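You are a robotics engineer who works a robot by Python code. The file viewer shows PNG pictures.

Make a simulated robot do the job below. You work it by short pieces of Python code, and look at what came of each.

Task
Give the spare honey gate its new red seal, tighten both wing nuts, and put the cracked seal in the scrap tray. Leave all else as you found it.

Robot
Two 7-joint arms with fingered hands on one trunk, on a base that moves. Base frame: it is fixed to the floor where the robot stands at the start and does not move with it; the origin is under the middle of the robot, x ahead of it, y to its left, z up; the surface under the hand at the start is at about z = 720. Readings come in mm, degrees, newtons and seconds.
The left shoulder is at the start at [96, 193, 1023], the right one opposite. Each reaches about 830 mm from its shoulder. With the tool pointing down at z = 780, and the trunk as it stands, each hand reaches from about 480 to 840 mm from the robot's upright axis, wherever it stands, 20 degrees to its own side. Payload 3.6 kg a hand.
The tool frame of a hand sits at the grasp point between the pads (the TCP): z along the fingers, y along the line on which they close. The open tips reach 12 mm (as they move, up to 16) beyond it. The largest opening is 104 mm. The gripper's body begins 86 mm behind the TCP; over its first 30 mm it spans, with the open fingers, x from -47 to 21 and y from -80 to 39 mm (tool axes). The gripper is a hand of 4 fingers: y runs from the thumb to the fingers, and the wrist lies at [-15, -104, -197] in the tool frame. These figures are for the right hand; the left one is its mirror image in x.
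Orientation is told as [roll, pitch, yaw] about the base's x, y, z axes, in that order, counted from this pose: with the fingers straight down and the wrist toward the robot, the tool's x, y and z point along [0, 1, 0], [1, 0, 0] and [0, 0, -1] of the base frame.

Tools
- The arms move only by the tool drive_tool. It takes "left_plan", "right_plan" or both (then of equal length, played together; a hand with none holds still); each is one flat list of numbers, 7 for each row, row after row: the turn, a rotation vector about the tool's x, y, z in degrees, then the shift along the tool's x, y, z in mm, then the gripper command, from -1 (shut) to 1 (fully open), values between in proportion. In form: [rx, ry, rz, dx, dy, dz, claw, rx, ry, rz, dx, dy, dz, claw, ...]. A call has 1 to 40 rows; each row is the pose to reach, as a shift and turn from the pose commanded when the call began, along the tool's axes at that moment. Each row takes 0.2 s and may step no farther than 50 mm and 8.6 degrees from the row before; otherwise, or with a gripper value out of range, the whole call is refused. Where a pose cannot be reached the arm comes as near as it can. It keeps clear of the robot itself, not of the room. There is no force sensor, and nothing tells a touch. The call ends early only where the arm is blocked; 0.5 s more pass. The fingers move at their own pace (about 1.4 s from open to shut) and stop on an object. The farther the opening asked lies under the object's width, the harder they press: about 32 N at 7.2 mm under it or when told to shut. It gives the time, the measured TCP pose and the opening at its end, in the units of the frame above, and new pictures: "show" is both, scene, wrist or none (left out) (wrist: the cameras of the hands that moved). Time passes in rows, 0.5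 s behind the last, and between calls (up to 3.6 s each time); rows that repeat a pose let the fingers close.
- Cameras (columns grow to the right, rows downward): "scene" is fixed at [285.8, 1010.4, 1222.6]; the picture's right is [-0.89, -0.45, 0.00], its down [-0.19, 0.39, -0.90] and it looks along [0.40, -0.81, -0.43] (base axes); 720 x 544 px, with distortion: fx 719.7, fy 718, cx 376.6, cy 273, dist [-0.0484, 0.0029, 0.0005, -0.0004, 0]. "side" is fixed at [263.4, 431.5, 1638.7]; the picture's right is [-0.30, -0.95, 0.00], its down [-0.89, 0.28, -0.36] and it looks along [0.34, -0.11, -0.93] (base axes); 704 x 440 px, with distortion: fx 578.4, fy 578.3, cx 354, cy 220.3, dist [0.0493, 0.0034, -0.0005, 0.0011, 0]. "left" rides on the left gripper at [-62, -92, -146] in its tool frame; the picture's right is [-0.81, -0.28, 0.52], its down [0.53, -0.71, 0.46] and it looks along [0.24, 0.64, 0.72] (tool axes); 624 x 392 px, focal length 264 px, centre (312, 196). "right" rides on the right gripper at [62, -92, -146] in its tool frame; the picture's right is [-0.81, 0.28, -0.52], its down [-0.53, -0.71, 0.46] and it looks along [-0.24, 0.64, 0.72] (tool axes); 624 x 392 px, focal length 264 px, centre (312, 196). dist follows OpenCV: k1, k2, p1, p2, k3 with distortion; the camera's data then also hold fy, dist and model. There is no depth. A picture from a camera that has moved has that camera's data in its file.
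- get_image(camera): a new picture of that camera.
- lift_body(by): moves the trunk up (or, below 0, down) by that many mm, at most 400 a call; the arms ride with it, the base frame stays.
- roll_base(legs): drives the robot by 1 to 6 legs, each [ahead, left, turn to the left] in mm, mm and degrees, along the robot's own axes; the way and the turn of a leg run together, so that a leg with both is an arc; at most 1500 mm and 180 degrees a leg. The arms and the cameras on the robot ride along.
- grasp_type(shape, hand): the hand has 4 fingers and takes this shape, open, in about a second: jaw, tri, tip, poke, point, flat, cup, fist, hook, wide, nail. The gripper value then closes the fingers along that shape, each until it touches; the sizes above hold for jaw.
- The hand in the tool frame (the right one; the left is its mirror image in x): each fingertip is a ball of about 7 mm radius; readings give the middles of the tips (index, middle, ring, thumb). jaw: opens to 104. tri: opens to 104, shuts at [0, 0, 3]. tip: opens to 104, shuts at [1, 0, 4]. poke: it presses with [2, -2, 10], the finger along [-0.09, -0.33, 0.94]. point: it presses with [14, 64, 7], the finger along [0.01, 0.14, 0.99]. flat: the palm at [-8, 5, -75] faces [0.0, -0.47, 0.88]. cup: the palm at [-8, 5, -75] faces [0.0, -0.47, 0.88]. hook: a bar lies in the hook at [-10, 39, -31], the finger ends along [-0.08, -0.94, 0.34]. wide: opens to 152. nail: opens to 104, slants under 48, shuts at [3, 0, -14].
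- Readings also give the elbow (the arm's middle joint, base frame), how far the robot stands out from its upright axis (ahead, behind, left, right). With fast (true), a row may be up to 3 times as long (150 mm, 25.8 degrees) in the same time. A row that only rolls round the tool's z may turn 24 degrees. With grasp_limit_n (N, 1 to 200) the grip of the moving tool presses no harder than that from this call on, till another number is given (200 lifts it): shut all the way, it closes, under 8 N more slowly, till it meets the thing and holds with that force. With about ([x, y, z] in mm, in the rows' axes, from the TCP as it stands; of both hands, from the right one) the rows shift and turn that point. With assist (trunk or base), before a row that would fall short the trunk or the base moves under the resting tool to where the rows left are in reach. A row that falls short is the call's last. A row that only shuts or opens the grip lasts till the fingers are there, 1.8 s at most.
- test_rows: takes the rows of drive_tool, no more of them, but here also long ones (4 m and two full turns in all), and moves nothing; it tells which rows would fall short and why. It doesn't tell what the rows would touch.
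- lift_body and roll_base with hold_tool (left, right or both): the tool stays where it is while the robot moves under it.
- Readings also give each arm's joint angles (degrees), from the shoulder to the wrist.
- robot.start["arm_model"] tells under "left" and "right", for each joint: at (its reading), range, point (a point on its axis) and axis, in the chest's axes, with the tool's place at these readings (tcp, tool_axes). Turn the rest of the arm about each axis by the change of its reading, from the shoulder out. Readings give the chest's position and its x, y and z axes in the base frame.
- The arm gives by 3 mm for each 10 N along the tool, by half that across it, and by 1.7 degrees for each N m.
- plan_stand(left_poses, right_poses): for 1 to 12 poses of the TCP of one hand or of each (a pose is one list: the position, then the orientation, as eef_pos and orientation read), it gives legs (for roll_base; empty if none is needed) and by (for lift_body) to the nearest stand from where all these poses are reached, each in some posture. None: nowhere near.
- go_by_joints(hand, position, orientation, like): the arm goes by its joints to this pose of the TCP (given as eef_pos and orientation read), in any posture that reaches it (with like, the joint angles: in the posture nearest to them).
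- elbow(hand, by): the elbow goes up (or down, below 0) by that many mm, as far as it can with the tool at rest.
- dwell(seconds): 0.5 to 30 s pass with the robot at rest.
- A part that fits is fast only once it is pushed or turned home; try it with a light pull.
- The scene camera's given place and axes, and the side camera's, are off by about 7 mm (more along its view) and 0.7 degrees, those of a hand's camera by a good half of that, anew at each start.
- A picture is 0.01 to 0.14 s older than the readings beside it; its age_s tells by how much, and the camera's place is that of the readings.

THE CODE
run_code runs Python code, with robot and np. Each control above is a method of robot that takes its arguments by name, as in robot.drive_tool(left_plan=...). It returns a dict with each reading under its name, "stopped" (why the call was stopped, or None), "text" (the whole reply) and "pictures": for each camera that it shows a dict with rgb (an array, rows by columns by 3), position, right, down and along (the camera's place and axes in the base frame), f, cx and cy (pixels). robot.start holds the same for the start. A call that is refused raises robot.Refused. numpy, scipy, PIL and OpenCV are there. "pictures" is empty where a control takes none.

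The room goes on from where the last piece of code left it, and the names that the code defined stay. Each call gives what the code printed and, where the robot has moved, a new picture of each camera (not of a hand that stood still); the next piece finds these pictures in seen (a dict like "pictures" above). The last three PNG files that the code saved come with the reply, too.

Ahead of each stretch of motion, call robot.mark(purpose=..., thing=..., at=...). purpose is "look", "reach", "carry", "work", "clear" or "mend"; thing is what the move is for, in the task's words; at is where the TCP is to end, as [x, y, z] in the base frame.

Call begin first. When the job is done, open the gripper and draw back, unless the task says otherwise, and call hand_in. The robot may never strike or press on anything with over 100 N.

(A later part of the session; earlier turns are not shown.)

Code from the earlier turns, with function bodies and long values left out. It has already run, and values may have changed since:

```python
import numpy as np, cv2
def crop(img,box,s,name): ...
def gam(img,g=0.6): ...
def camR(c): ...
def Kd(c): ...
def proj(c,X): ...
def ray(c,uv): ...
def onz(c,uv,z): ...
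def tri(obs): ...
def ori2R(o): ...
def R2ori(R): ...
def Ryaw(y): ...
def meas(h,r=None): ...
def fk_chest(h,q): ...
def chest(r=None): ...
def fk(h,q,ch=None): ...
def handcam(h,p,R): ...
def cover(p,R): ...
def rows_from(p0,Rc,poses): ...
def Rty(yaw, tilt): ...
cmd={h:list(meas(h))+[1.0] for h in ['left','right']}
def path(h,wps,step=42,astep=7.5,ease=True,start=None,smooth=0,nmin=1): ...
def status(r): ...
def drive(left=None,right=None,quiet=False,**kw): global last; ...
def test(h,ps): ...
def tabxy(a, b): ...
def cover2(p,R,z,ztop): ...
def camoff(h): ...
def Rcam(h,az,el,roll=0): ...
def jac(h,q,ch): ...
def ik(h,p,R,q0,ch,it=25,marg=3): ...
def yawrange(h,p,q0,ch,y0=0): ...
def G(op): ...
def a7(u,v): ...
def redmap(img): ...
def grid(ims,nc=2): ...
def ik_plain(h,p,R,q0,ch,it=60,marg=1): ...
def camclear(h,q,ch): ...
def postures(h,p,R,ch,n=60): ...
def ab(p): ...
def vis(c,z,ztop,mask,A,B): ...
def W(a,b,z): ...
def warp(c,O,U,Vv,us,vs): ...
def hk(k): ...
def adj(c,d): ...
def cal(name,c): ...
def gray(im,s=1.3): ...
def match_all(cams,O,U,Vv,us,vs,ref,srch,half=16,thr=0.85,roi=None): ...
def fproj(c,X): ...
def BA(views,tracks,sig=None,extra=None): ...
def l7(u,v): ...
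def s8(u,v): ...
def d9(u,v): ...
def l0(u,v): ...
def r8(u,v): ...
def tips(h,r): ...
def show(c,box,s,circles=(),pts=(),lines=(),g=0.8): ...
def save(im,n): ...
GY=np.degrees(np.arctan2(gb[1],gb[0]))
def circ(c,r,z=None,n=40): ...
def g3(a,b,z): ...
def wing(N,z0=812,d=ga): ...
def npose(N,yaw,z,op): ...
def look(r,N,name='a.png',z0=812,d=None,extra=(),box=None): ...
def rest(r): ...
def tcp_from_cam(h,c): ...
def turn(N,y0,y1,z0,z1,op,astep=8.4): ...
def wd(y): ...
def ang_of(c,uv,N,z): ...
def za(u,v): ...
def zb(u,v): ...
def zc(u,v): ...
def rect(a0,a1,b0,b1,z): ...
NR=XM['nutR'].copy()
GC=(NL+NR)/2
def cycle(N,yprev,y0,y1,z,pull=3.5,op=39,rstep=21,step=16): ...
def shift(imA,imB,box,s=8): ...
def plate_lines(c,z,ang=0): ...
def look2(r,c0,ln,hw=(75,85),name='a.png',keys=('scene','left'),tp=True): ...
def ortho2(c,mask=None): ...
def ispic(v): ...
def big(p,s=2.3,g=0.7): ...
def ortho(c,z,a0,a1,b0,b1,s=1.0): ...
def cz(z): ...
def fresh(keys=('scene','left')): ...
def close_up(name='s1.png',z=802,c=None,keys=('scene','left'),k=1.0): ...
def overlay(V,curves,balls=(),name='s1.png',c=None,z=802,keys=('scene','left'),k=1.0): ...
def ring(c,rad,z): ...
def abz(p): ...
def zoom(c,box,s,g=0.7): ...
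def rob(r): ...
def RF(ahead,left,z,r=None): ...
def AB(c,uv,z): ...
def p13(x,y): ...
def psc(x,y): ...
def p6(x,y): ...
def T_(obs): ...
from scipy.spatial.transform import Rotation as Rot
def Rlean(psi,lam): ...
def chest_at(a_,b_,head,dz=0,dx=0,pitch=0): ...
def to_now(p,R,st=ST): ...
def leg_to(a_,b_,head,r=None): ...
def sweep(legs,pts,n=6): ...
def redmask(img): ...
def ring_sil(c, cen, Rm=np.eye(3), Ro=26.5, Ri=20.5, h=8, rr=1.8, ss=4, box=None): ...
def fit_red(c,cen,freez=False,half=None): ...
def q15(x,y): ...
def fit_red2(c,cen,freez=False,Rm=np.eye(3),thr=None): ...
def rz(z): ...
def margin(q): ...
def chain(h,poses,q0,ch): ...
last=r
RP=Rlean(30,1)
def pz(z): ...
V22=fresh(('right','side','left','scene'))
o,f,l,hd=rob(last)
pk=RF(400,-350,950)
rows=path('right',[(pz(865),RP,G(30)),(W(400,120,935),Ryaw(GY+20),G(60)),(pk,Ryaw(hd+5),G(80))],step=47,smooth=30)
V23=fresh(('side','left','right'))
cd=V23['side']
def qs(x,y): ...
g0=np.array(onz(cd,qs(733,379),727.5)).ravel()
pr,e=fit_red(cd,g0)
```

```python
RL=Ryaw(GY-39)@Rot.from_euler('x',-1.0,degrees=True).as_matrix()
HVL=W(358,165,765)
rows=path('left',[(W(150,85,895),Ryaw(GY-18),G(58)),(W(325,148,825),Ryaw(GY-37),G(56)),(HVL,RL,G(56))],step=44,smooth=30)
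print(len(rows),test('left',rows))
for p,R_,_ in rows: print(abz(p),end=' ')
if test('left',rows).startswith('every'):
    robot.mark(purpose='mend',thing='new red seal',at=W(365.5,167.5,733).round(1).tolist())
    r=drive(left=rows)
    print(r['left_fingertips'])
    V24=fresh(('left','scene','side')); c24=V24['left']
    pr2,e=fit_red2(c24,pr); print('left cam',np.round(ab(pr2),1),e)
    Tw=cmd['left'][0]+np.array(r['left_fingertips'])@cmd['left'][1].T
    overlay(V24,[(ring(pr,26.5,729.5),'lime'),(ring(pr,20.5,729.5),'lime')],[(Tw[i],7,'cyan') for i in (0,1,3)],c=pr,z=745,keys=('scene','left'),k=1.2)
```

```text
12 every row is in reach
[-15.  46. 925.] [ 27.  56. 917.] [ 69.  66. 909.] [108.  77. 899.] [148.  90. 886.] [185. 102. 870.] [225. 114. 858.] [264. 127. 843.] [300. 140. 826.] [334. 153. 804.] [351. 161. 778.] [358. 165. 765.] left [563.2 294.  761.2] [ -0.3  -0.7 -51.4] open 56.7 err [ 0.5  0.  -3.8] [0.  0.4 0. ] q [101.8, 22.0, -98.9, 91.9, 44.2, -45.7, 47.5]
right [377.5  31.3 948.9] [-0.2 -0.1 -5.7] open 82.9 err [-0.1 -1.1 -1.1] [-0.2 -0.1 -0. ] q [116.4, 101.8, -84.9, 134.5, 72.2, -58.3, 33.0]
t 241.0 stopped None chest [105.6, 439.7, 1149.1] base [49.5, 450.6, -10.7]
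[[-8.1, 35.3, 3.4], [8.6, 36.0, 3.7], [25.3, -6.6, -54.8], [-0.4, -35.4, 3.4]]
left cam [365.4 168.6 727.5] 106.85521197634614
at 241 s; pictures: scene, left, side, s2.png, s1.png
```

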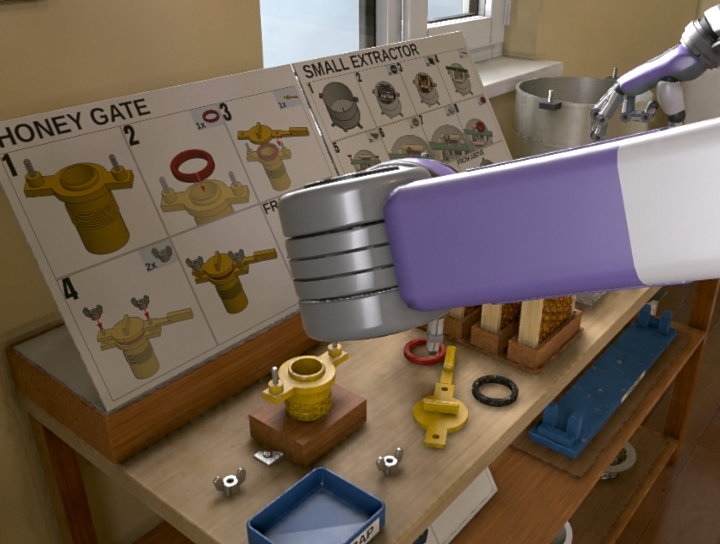

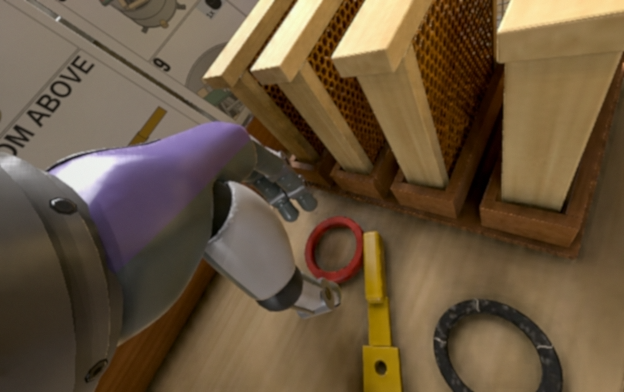

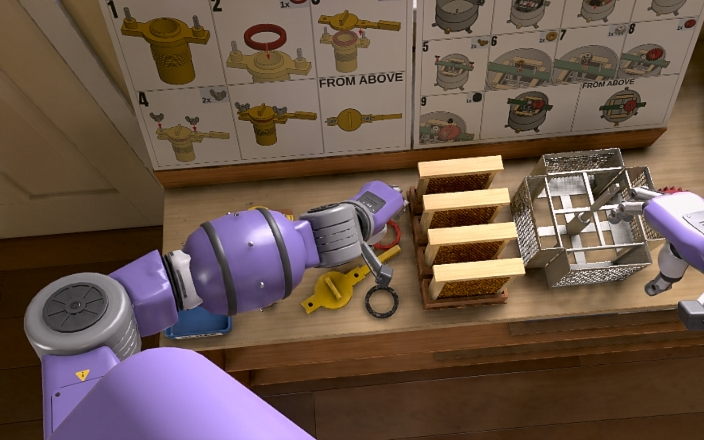

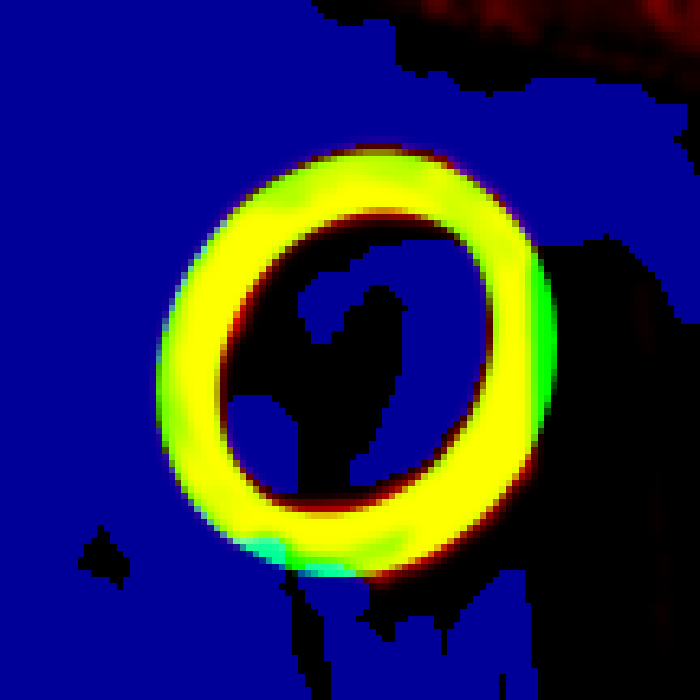

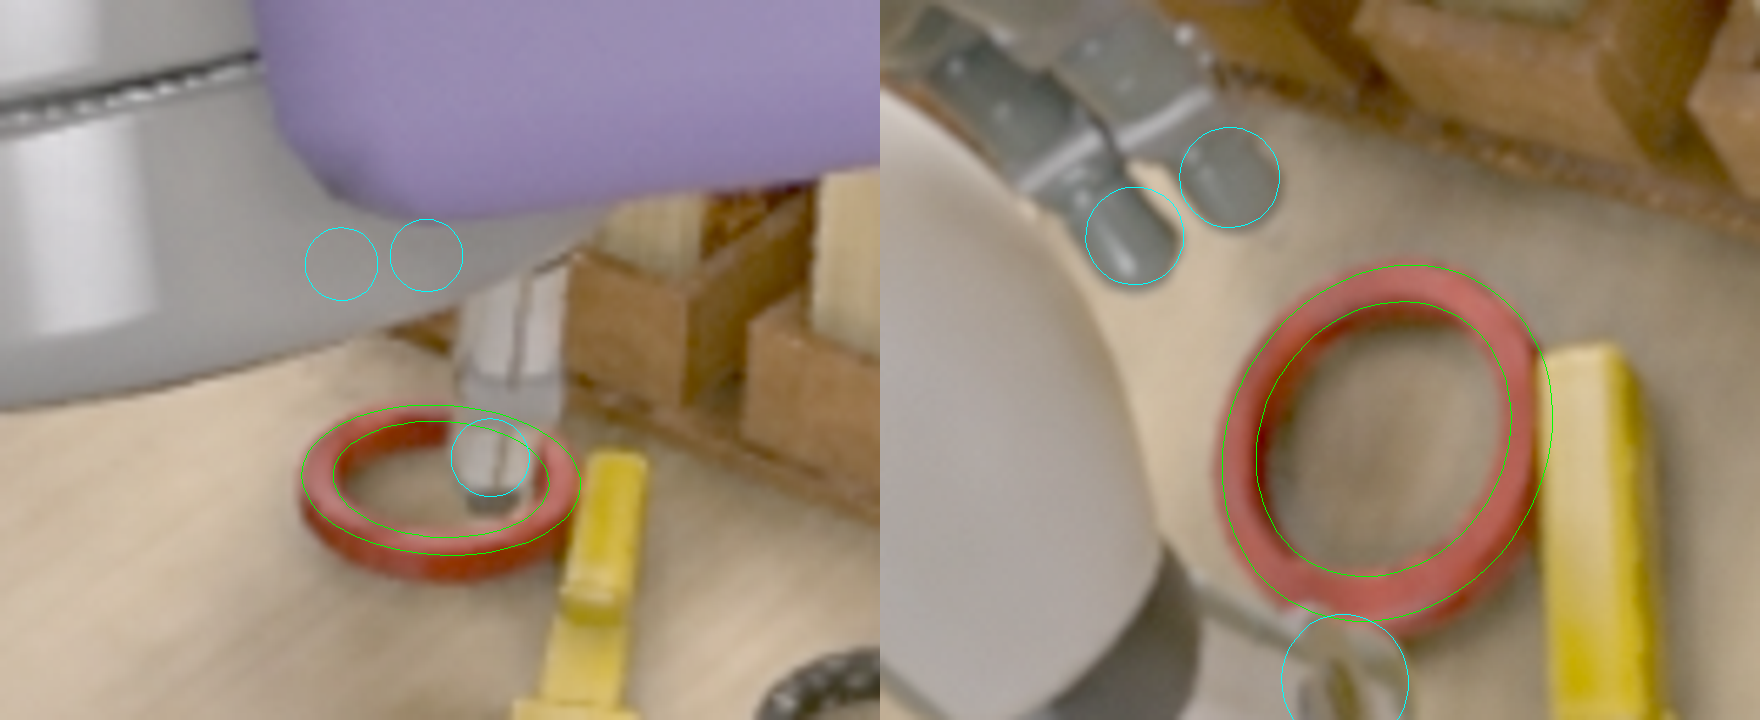

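```python
Cl=W(365.5,168.3,0)-0.3*np.r_[RL[:2,1],0]
def lz(z): return Cl+np.array([0,0,z])
rows=[(0.5*lz(757)+0.5*np.r_[HVL[:2],757],RL,G(56)),(lz(747),RL,G(56)),(lz(739),RL,G(56)),(lz(734.5),RL,G(56)),(lz(732.8),RL,G(56)),(lz(732.8),RL,-1),(lz(732.8),RL,-1)]
r=drive(left=rows,grasp_limit_n=7)
print(r['left_fingertips'])
V25=fresh(('left','scene')); c25=V25['left']
Tw=cmd['left'][0]+np.array(r['left_fingertips'])@cmd['left'][1].T
pr3,e=fit_red2(c25,pr2); print('left cam',np.round(ab(pr3),1),e)
overlay(V25,[(ring(pr2,26.5,729.5),'lime'),(ring(pr2,20.5,729.5),'lime')],[(Tw[i],7,'cyan') for i in (0,1,3)],c=pr,z=730,keys=('scene','left'),k=1.0)
```

```text
left [564.4 286.  731.7] [ -0.2  -0.7 -51.4] open 46.5 err [ 0.3 -0.2 -1.1] [0.1 0.3 0. ] q [98.4, 19.3, -99.2, 86.5, 41.9, -43.1, 46.9]
right [377.2  31.4 948.9] [-0.2 -0.1 -5.7] open 82.9 err [-0.4 -1.  -1.1] [-0.2 -0.1 -0. ] q [116.4, 101.8, -84.9, 134.5, 72.2, -58.2, 33.0]
t 243.8 stopped None chest [105.3, 439.8, 1149.1] base [49.5, 450.6, -10.7]
[[-7.8, 28.4, 4.8], [8.9, 29.4, 3.2], [24.6, -7.4, -60.5], [1.0, -34.2, 2.3]]
left cam [362.2 166.7 727.5] 329.5852104029685
at 244 s; pictures: scene, left, side, s2.png, s1.png
```

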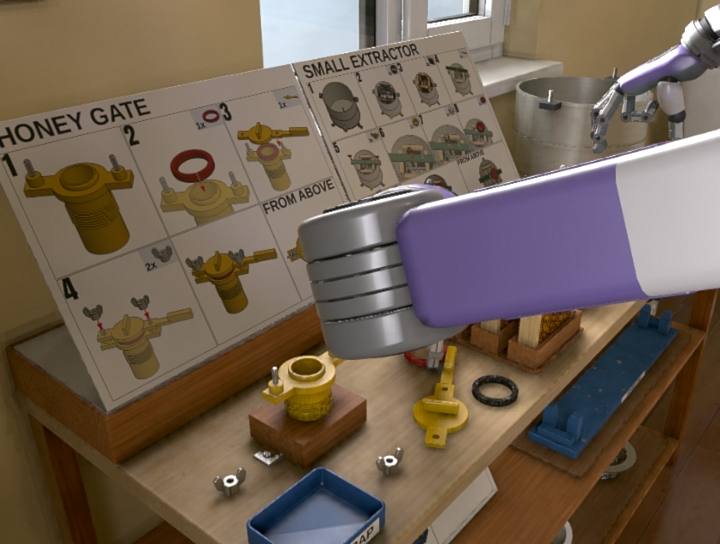

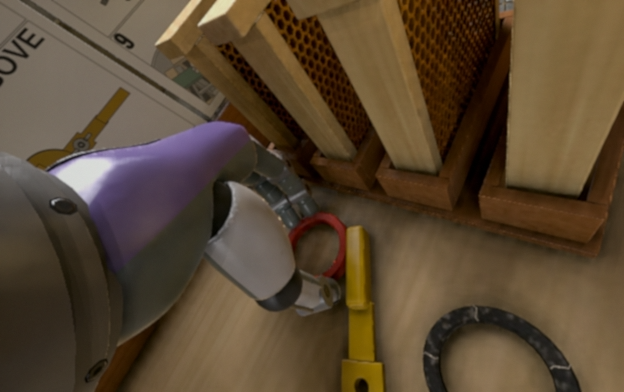

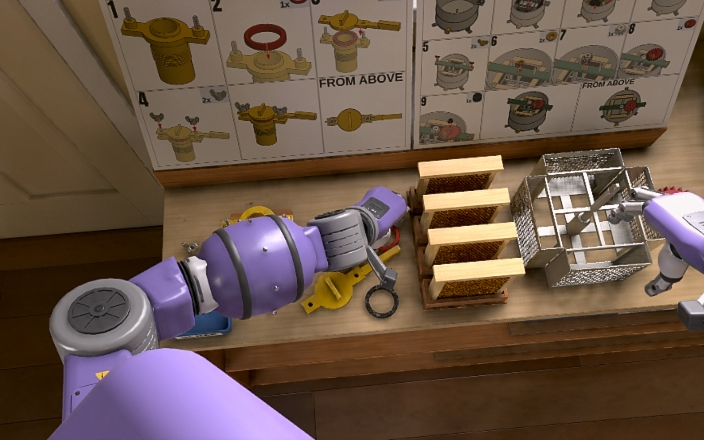

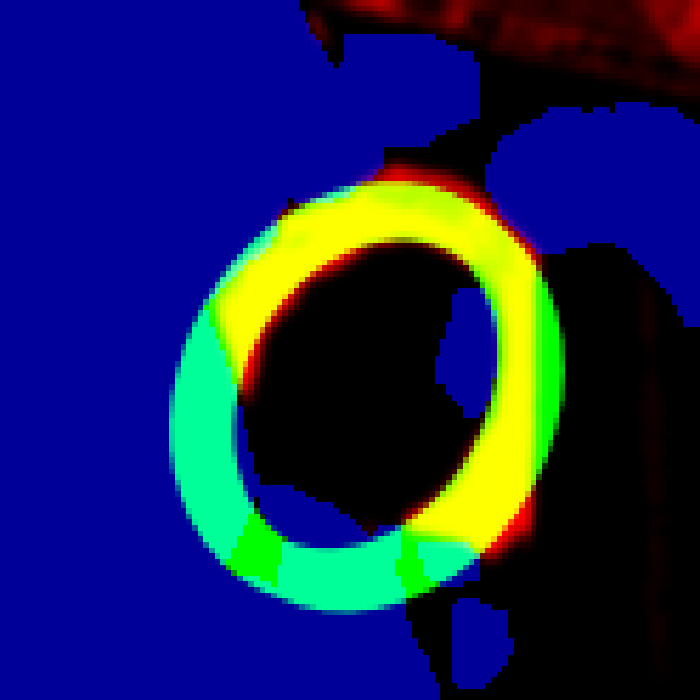

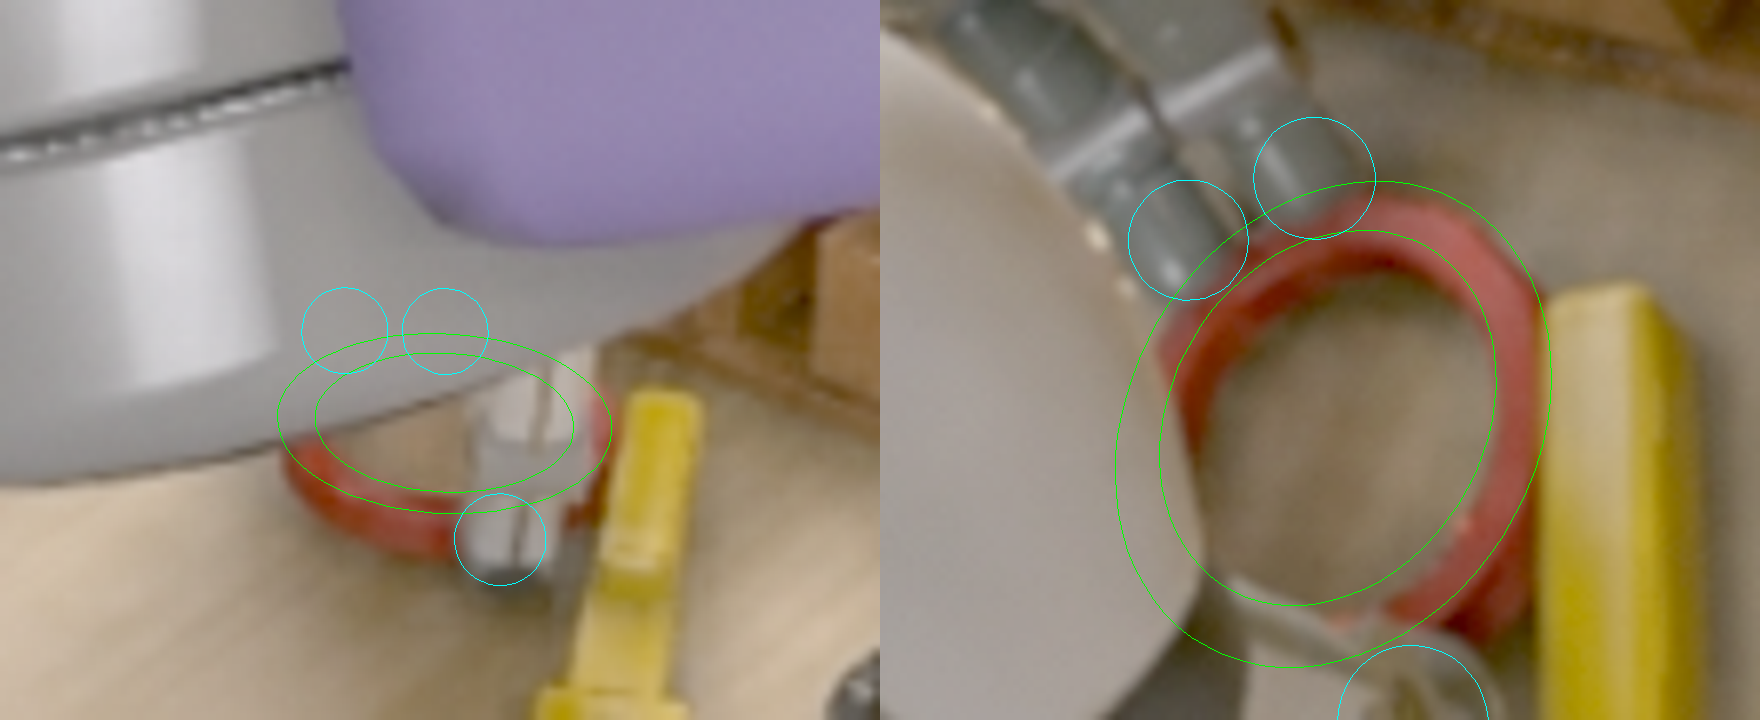

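```python
RG=Ryaw(GY-25)@Rot.from_euler('x',-1.0,degrees=True).as_matrix()
Cp=np.array([GC[0],GC[1],0.])+1.7*np.r_[RG[:2,1],0]
robot.mark(purpose='carry',thing='new red seal',at=pz(808).round(1).tolist())
nrm=W(-0.47,0.88,0)-W(0,0,0)
rows=[(lz(735.5)+0.5*nrm,RL,-1),(lz(741)+1.5*nrm,RL,-1),(lz(751)+W(-3,1,0)-W(0,0,0),RL,-1)]
rows+=path('left',[(W(335,172,805),RL,-1),(W(255,178,852),Ryaw(GY-32)@Rot.from_euler('x',-1.0,degrees=True).as_matrix(),-1),(pz(852),RG,-1),(pz(822),RG,-1)],step=26,smooth=16,start=list(rows[-1]))
rows+=[(pz(821),RG,-1)]
print(len(rows),test('left',rows))
for p,R_,_ in rows: print(abz(p),end=' ')
if test('left',rows).startswith('every'):
    r=drive(left=rows)
    print(r['left_fingertips'])
    V26=fresh(('left','scene'))
    Tw=cmd['left'][0]+np.array(r['left_fingertips'])@cmd['left'][1].T
    rc=cmd['left'][0]+cmd['left'][1]@np.array([0,-1.7,6.])
    overlay(V26,[(ring(GC,19,802.5),'blue'),(ring(GC,30,798),'cyan'),(ring(rc,26.5,rc[2]+2),'lime'),(ring(rc,20.5,rc[2]+2),'lime')],z=808,keys=('scene','left'),k=0.9)
```

```text
16 every row is in reach
[365. 168. 736.] [364. 169. 741.] [362. 169. 751.] [356. 170. 763.] [344. 171. 785.] [326. 172. 801.] [305. 174. 815.] [282. 175. 823.] [261. 176. 828.] [241. 178. 840.] [218. 179. 846.] [194. 180. 848.] [172. 180. 844.] [166. 181. 831.] [166. 181. 822.] [166. 181. 821.] left [618.7 479.5 819.2] [  0.   -0.9 -37.3] open 46.3 err [-0.8  1.8 -1.8] [0.1 0.1 0.1] q [107.7, 50.5, -97.2, 105.5, 51.5, -45.4, 43.9]
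right [377.4  31.3 948.8] [-0.2 -0.1 -5.7] open 82.9 err [-0.2 -1.1 -1.2] [-0.2 -0.1 -0. ] q [116.2, 101.7, -85.3, 134.5, 71.8, -57.9, 33.1]
t 247.3 stopped None chest [105.5, 439.4, 1150.9] base [49.5, 450.6, -10.7]
[[-7.8, 28.4, 4.8], [8.9, 29.4, 3.2], [24.9, -3.7, -64.4], [0.6, -33.8, 3.0]]
at 247 s; pictures: scene, left, side, s1.png
```

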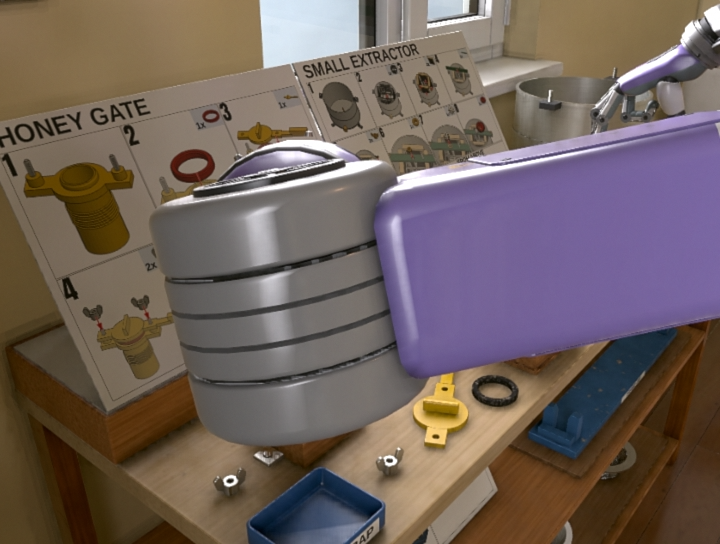

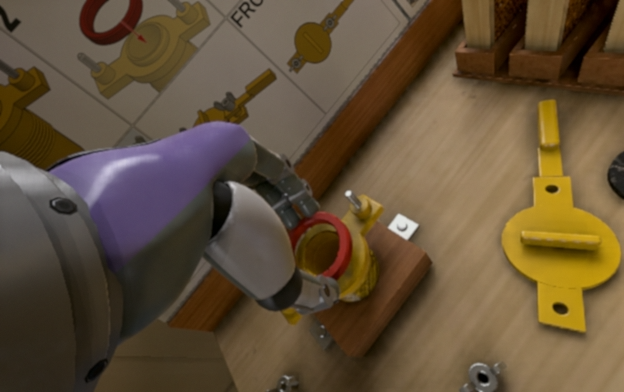

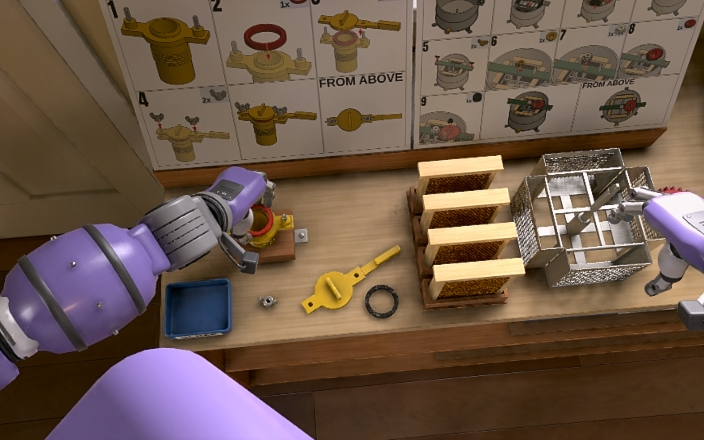

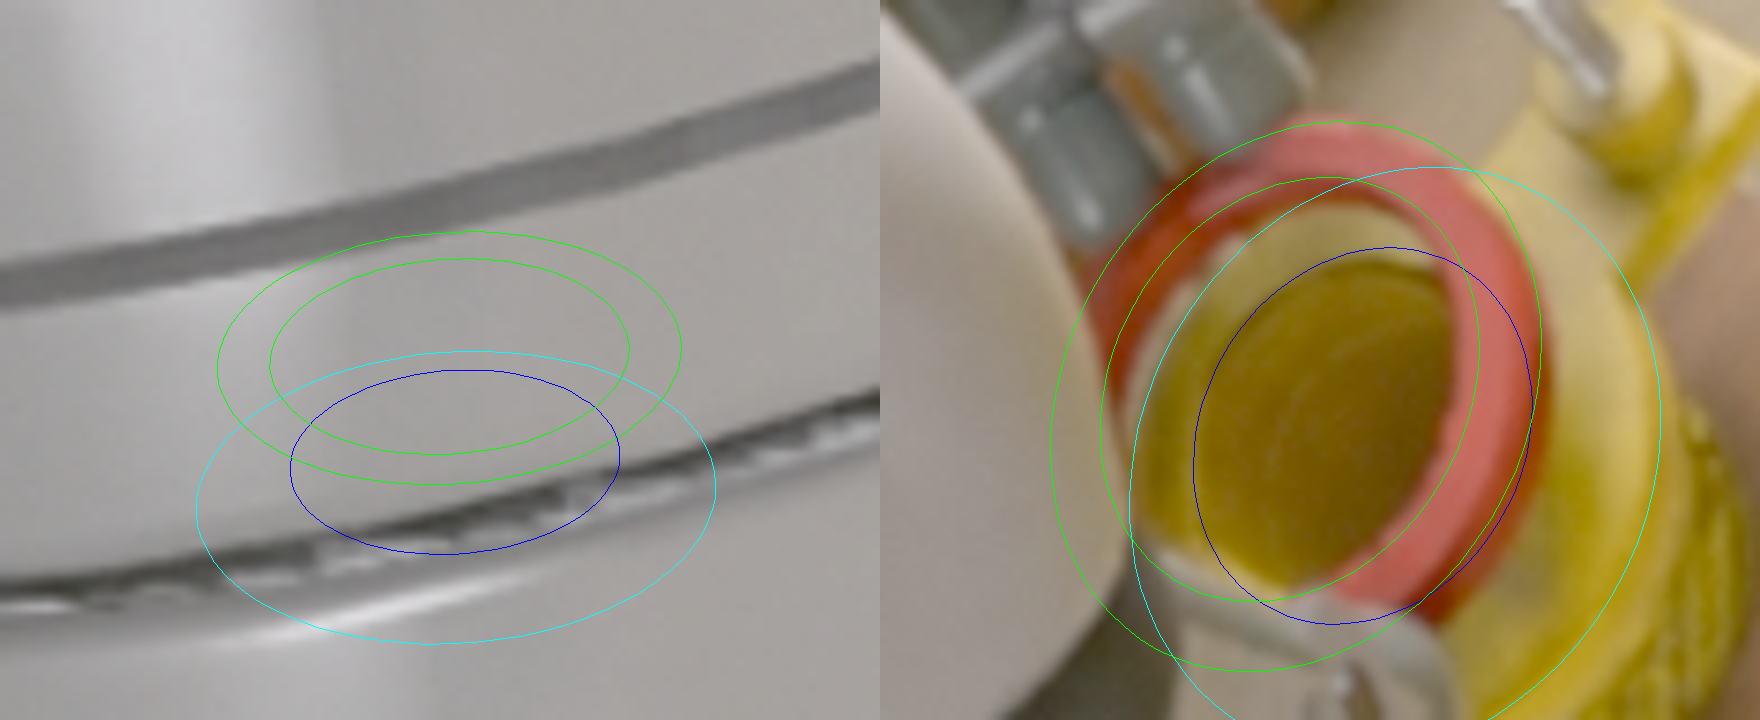

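```python
rows=[(pz(z),RG,-1) for z in (818,814.5,811.5,809,807.3,807.0)]
r=drive(left=rows)
print(r['left_fingertips'])
V27=fresh(('left','side'))
overlay(V27,[(ring(GC,19,802.5),'blue'),(ring(GC,30,798),'cyan'),(ring(GC,26.5,804),'lime')],z=802,keys=('side','left'),k=0.8)
```

```text
left [618.6 477.1 806.8] [  0.1  -1.  -37.4] open 46.3 err [-0.9 -0.6 -0.2] [ 0.1 -0.1  0. ] q [106.0, 49.9, -97.2, 104.6, 49.7, -44.4, 44.6]
right [377.2  31.4 948.8] [-0.2 -0.1 -5.7] open 82.9 err [-0.4 -1.  -1.2] [-0.2 -0.1 -0. ] q [116.2, 101.7, -85.3, 134.5, 71.8, -57.9, 33.1]
t 248.6 stopped None chest [105.3, 439.5, 1150.9] base [49.5, 450.6, -10.7]
[[-7.8, 28.4, 4.8], [8.9, 29.4, 3.2], [24.9, -3.7, -64.4], [0.6, -33.8, 3.0]]
at 249 s; pictures: scene, left, side, s1.png
```

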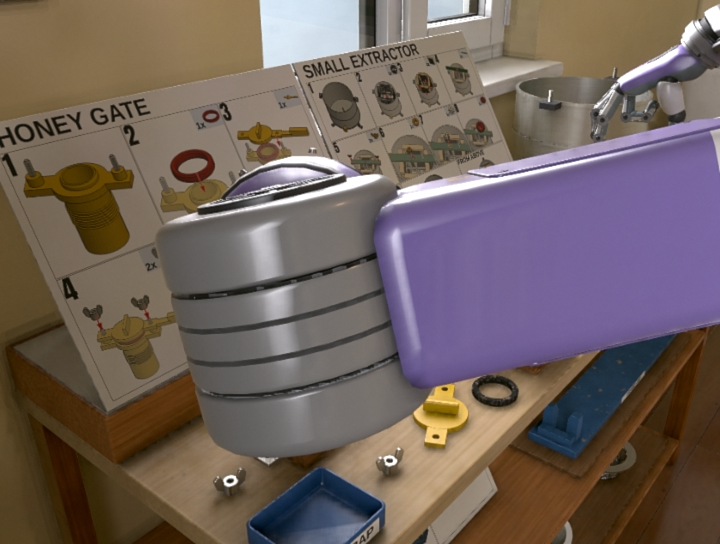

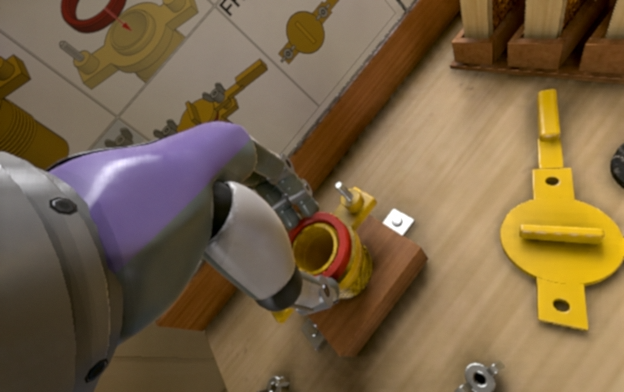

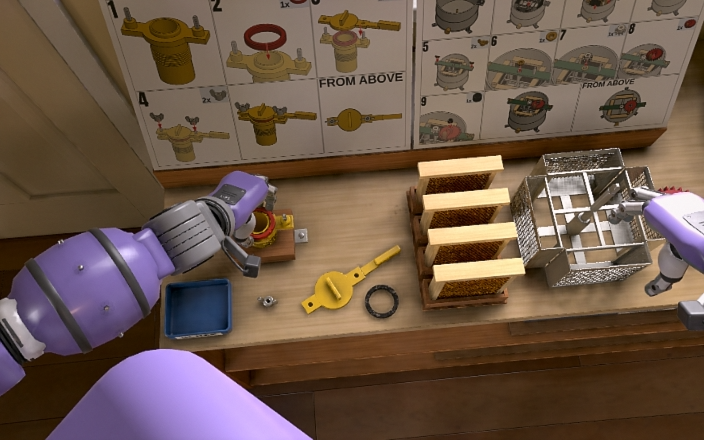

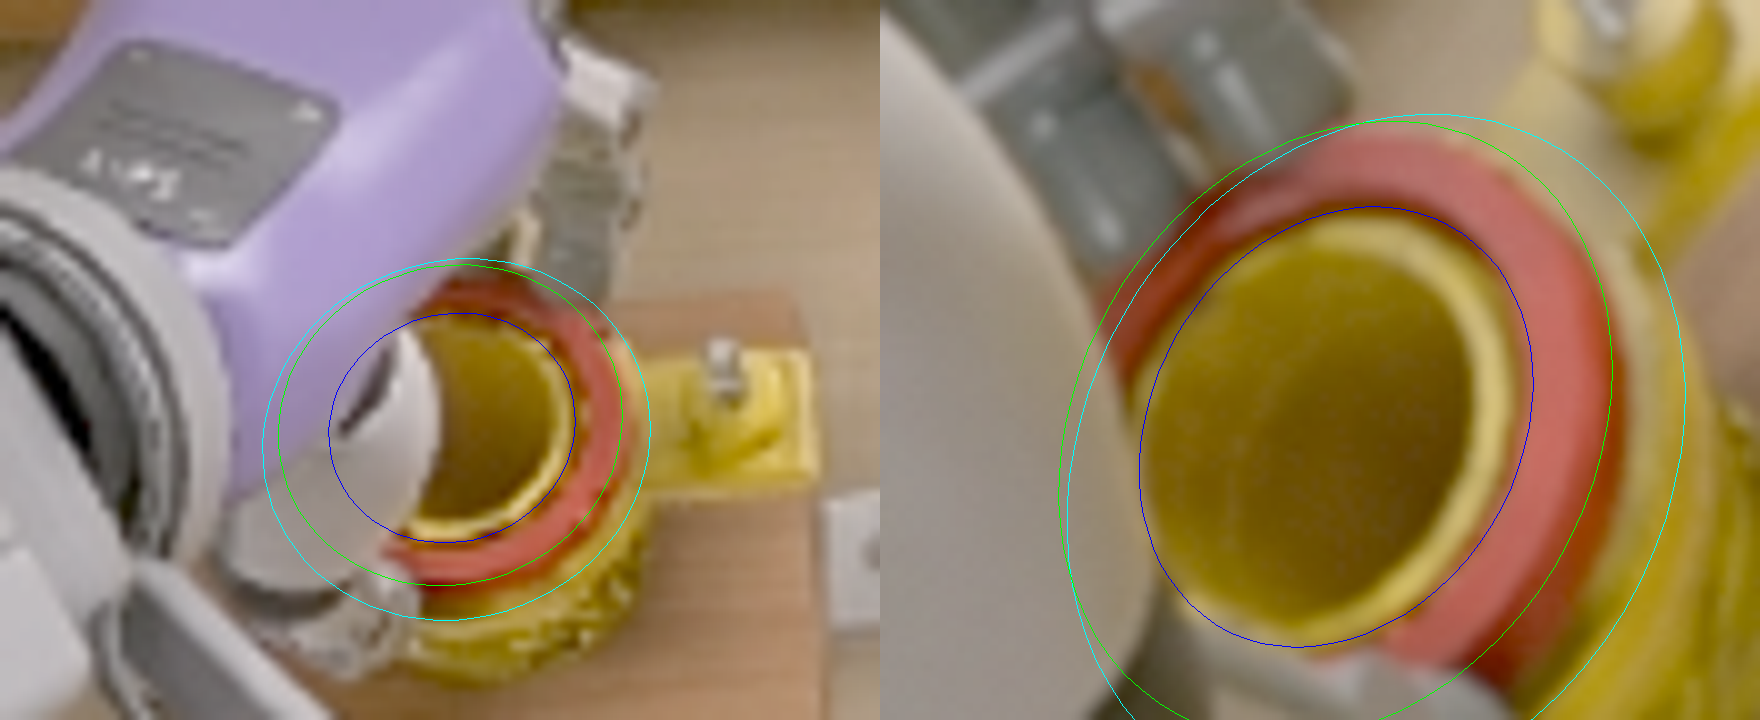

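```python
Cp=np.array([GC[0],GC[1],0.])+0.3*np.r_[RG[:2,1],0]
robot.mark(purpose='work',thing='new red seal',at=pz(811).round(1).tolist())
p_now=cmd['left'][0].copy()
rows=[(p_now,RG,G(53)),(0.5*(p_now+pz(807))+[0,0,6],RG,G(53)),(pz(819),RG,G(53)),(pz(821),RG,G(31)),(pz(820.5),RG,G(31)),(pz(819),RG,G(31)),(pz(816),RG,G(31)),(pz(813),RG,G(31)),(pz(811),RG,G(31))]
r=drive(left=rows,grasp_limit_n=20)
print(r['left_fingertips'])
V28=fresh(('left','side'))
Tw=cmd['left'][0]+np.array(r['left_fingertips'])@cmd['left'][1].T
print([(round(float(np.hypot(*(t[:2]-np.array(GC[:2])))),1),round(float(t[2]),1)) for t in np.array(tips('left',r))])
overlay(V28,[(ring(GC,19,802.5),'blue'),(ring(GC,26.5,804),'lime')],z=802,keys=('side','left'),k=0.8)
```

```text
left [619.6 476.6 815.7] [  0.1  -1.2 -37.5] open 30.8 err [ 1.2 -2.   4.7] [-0.  -0.2 -0.1] q [106.6, 50.1, -96.5, 105.1, 50.7, -45.4, 44.0]
right [376.8  31.3 948.9] [-0.2 -0.1 -5.7] open 82.9 err [-0.8 -1.1 -1.1] [-0.2 -0.1 -0. ] q [116.1, 101.7, -85.3, 134.5, 71.8, -57.9, 33.1]
t 251.2 stopped None chest [105.9, 439.7, 1151.5] base [49.5, 450.6, -10.7]
[[-9.1, 21.7, 4.5], [8.4, 22.9, 5.2], [24.9, -7.1, -55.9], [0.5, -21.0, 1.9]]
[(26.2, 811.6), (26.5, 811.0), (24.7, 871.5), (18.5, 813.4)]
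at 251 s; pictures: scene, left, side, s1.png
```

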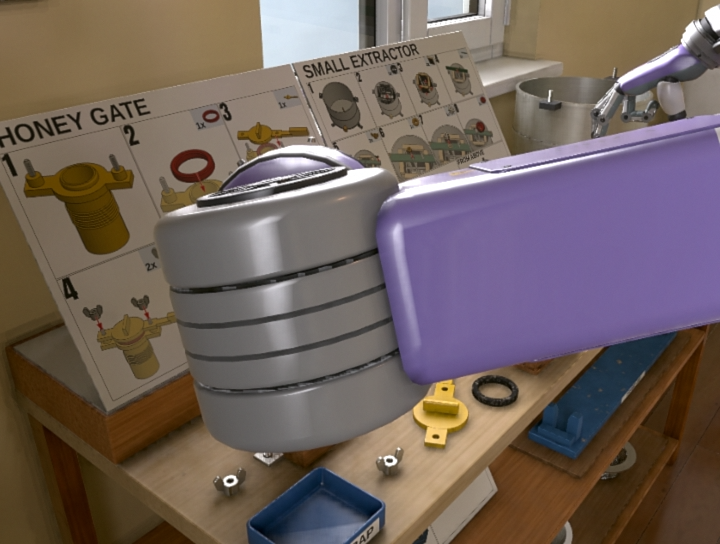

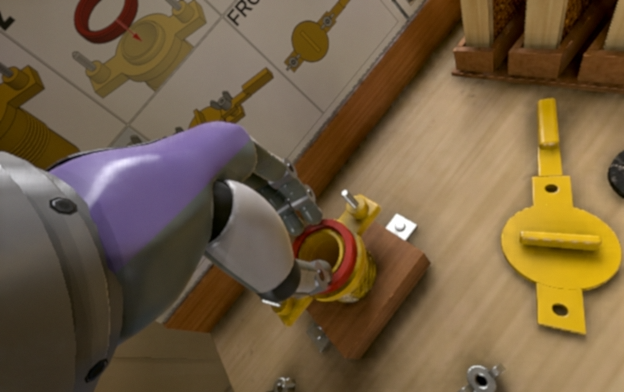

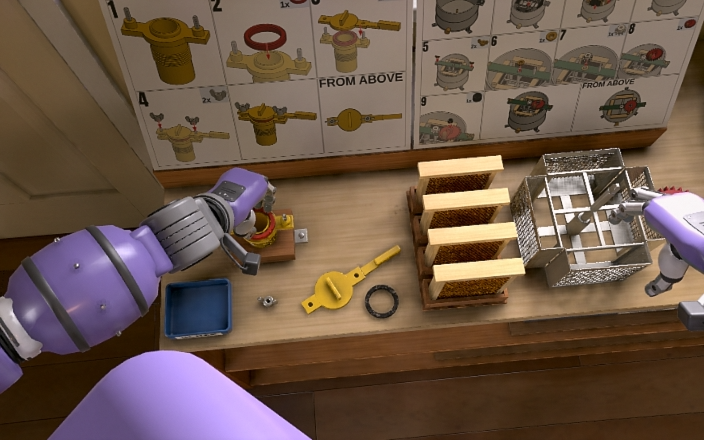

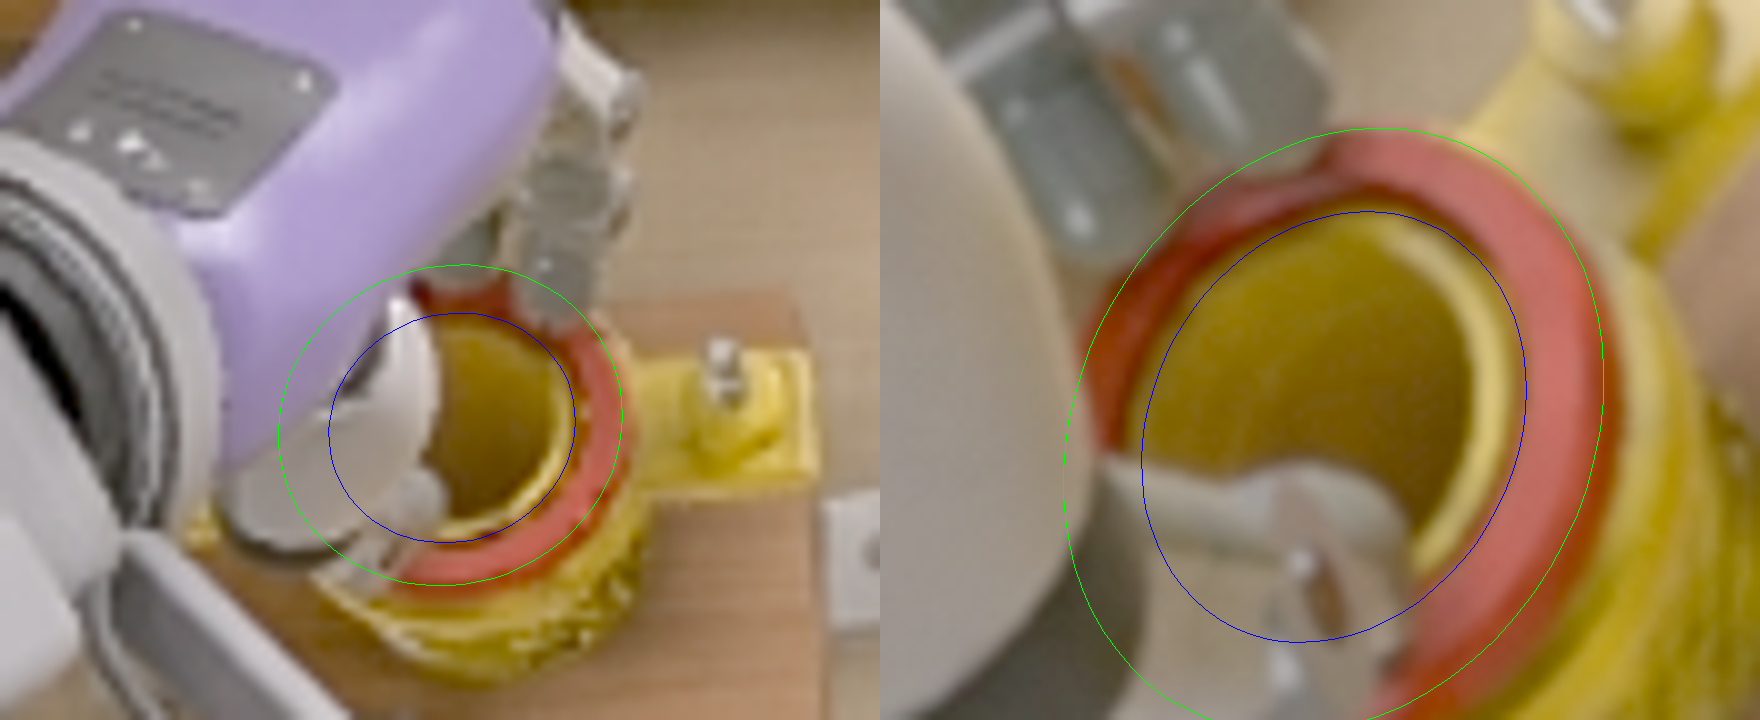

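```python
PLC=W(273.75,80.9,0); PANG=28.3
RPL=Ryaw(GY-90+PANG)
robot.mark(purpose='reach',thing='gate plate',at=(PLC+[0,0,740]).round(1).tolist())
rows=[(pz(817),RG,G(31))]+path('left',[(pz(845),RG,G(31)),(W(235,115,835),Ryaw(GY-50),G(28)),(PLC+[0,0,785],RPL,G(26)),(PLC+[0,0,760],RPL,G(26))],step=32,smooth=18,start=[pz(817),RG,G(31)])
print(len(rows),test('left',rows))
for p,R_,_ in rows: print(abz(p),end=' ')
r=drive(left=rows)
print(r['left_fingertips'])
V29=fresh(('left','side','scene'))
big(V29['left'],g=0.65).save('s2.png')
overlay(V29,[(ring(GC,19,802.5),'blue'),(ring(GC,26.5,804),'lime')],z=802,keys=('side','scene'),k=0.8)
```

```text
10 every row is in reach
[166. 179. 817.] [166. 179. 832.] [180. 166. 839.] [198. 149. 837.] [216. 133. 827.] [233. 118. 819.] [251. 101. 809.] [266.  87. 790.] [274.  81. 770.] [274.  81. 760.] left [496.8 393.7 757.2] [  0.    0.2 -74.1] open 25.1 err [-2.  -0.6 -2.8] [0.2 0.1 0. ] q [104.0, 41.6, -105.2, 109.7, 57.8, -34.4, 17.2]
right [377.4  31.3 948.9] [-0.2 -0.1 -5.7] open 82.9 err [-0.2 -1.1 -1.1] [-0.2 -0.1 -0. ] q [116.4, 101.8, -85.0, 134.5, 72.2, -58.2, 33.0]
t 253.7 stopped None chest [104.9, 439.7, 1149.5] base [49.5, 450.6, -10.7]
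[[-8.4, 20.3, 4.7], [8.5, 19.9, 2.7], [24.9, -7.4, -55.4], [0.2, -20.8, 3.6]]
at 254 s; pictures: scene, left, side, s2.png, s1.png
```

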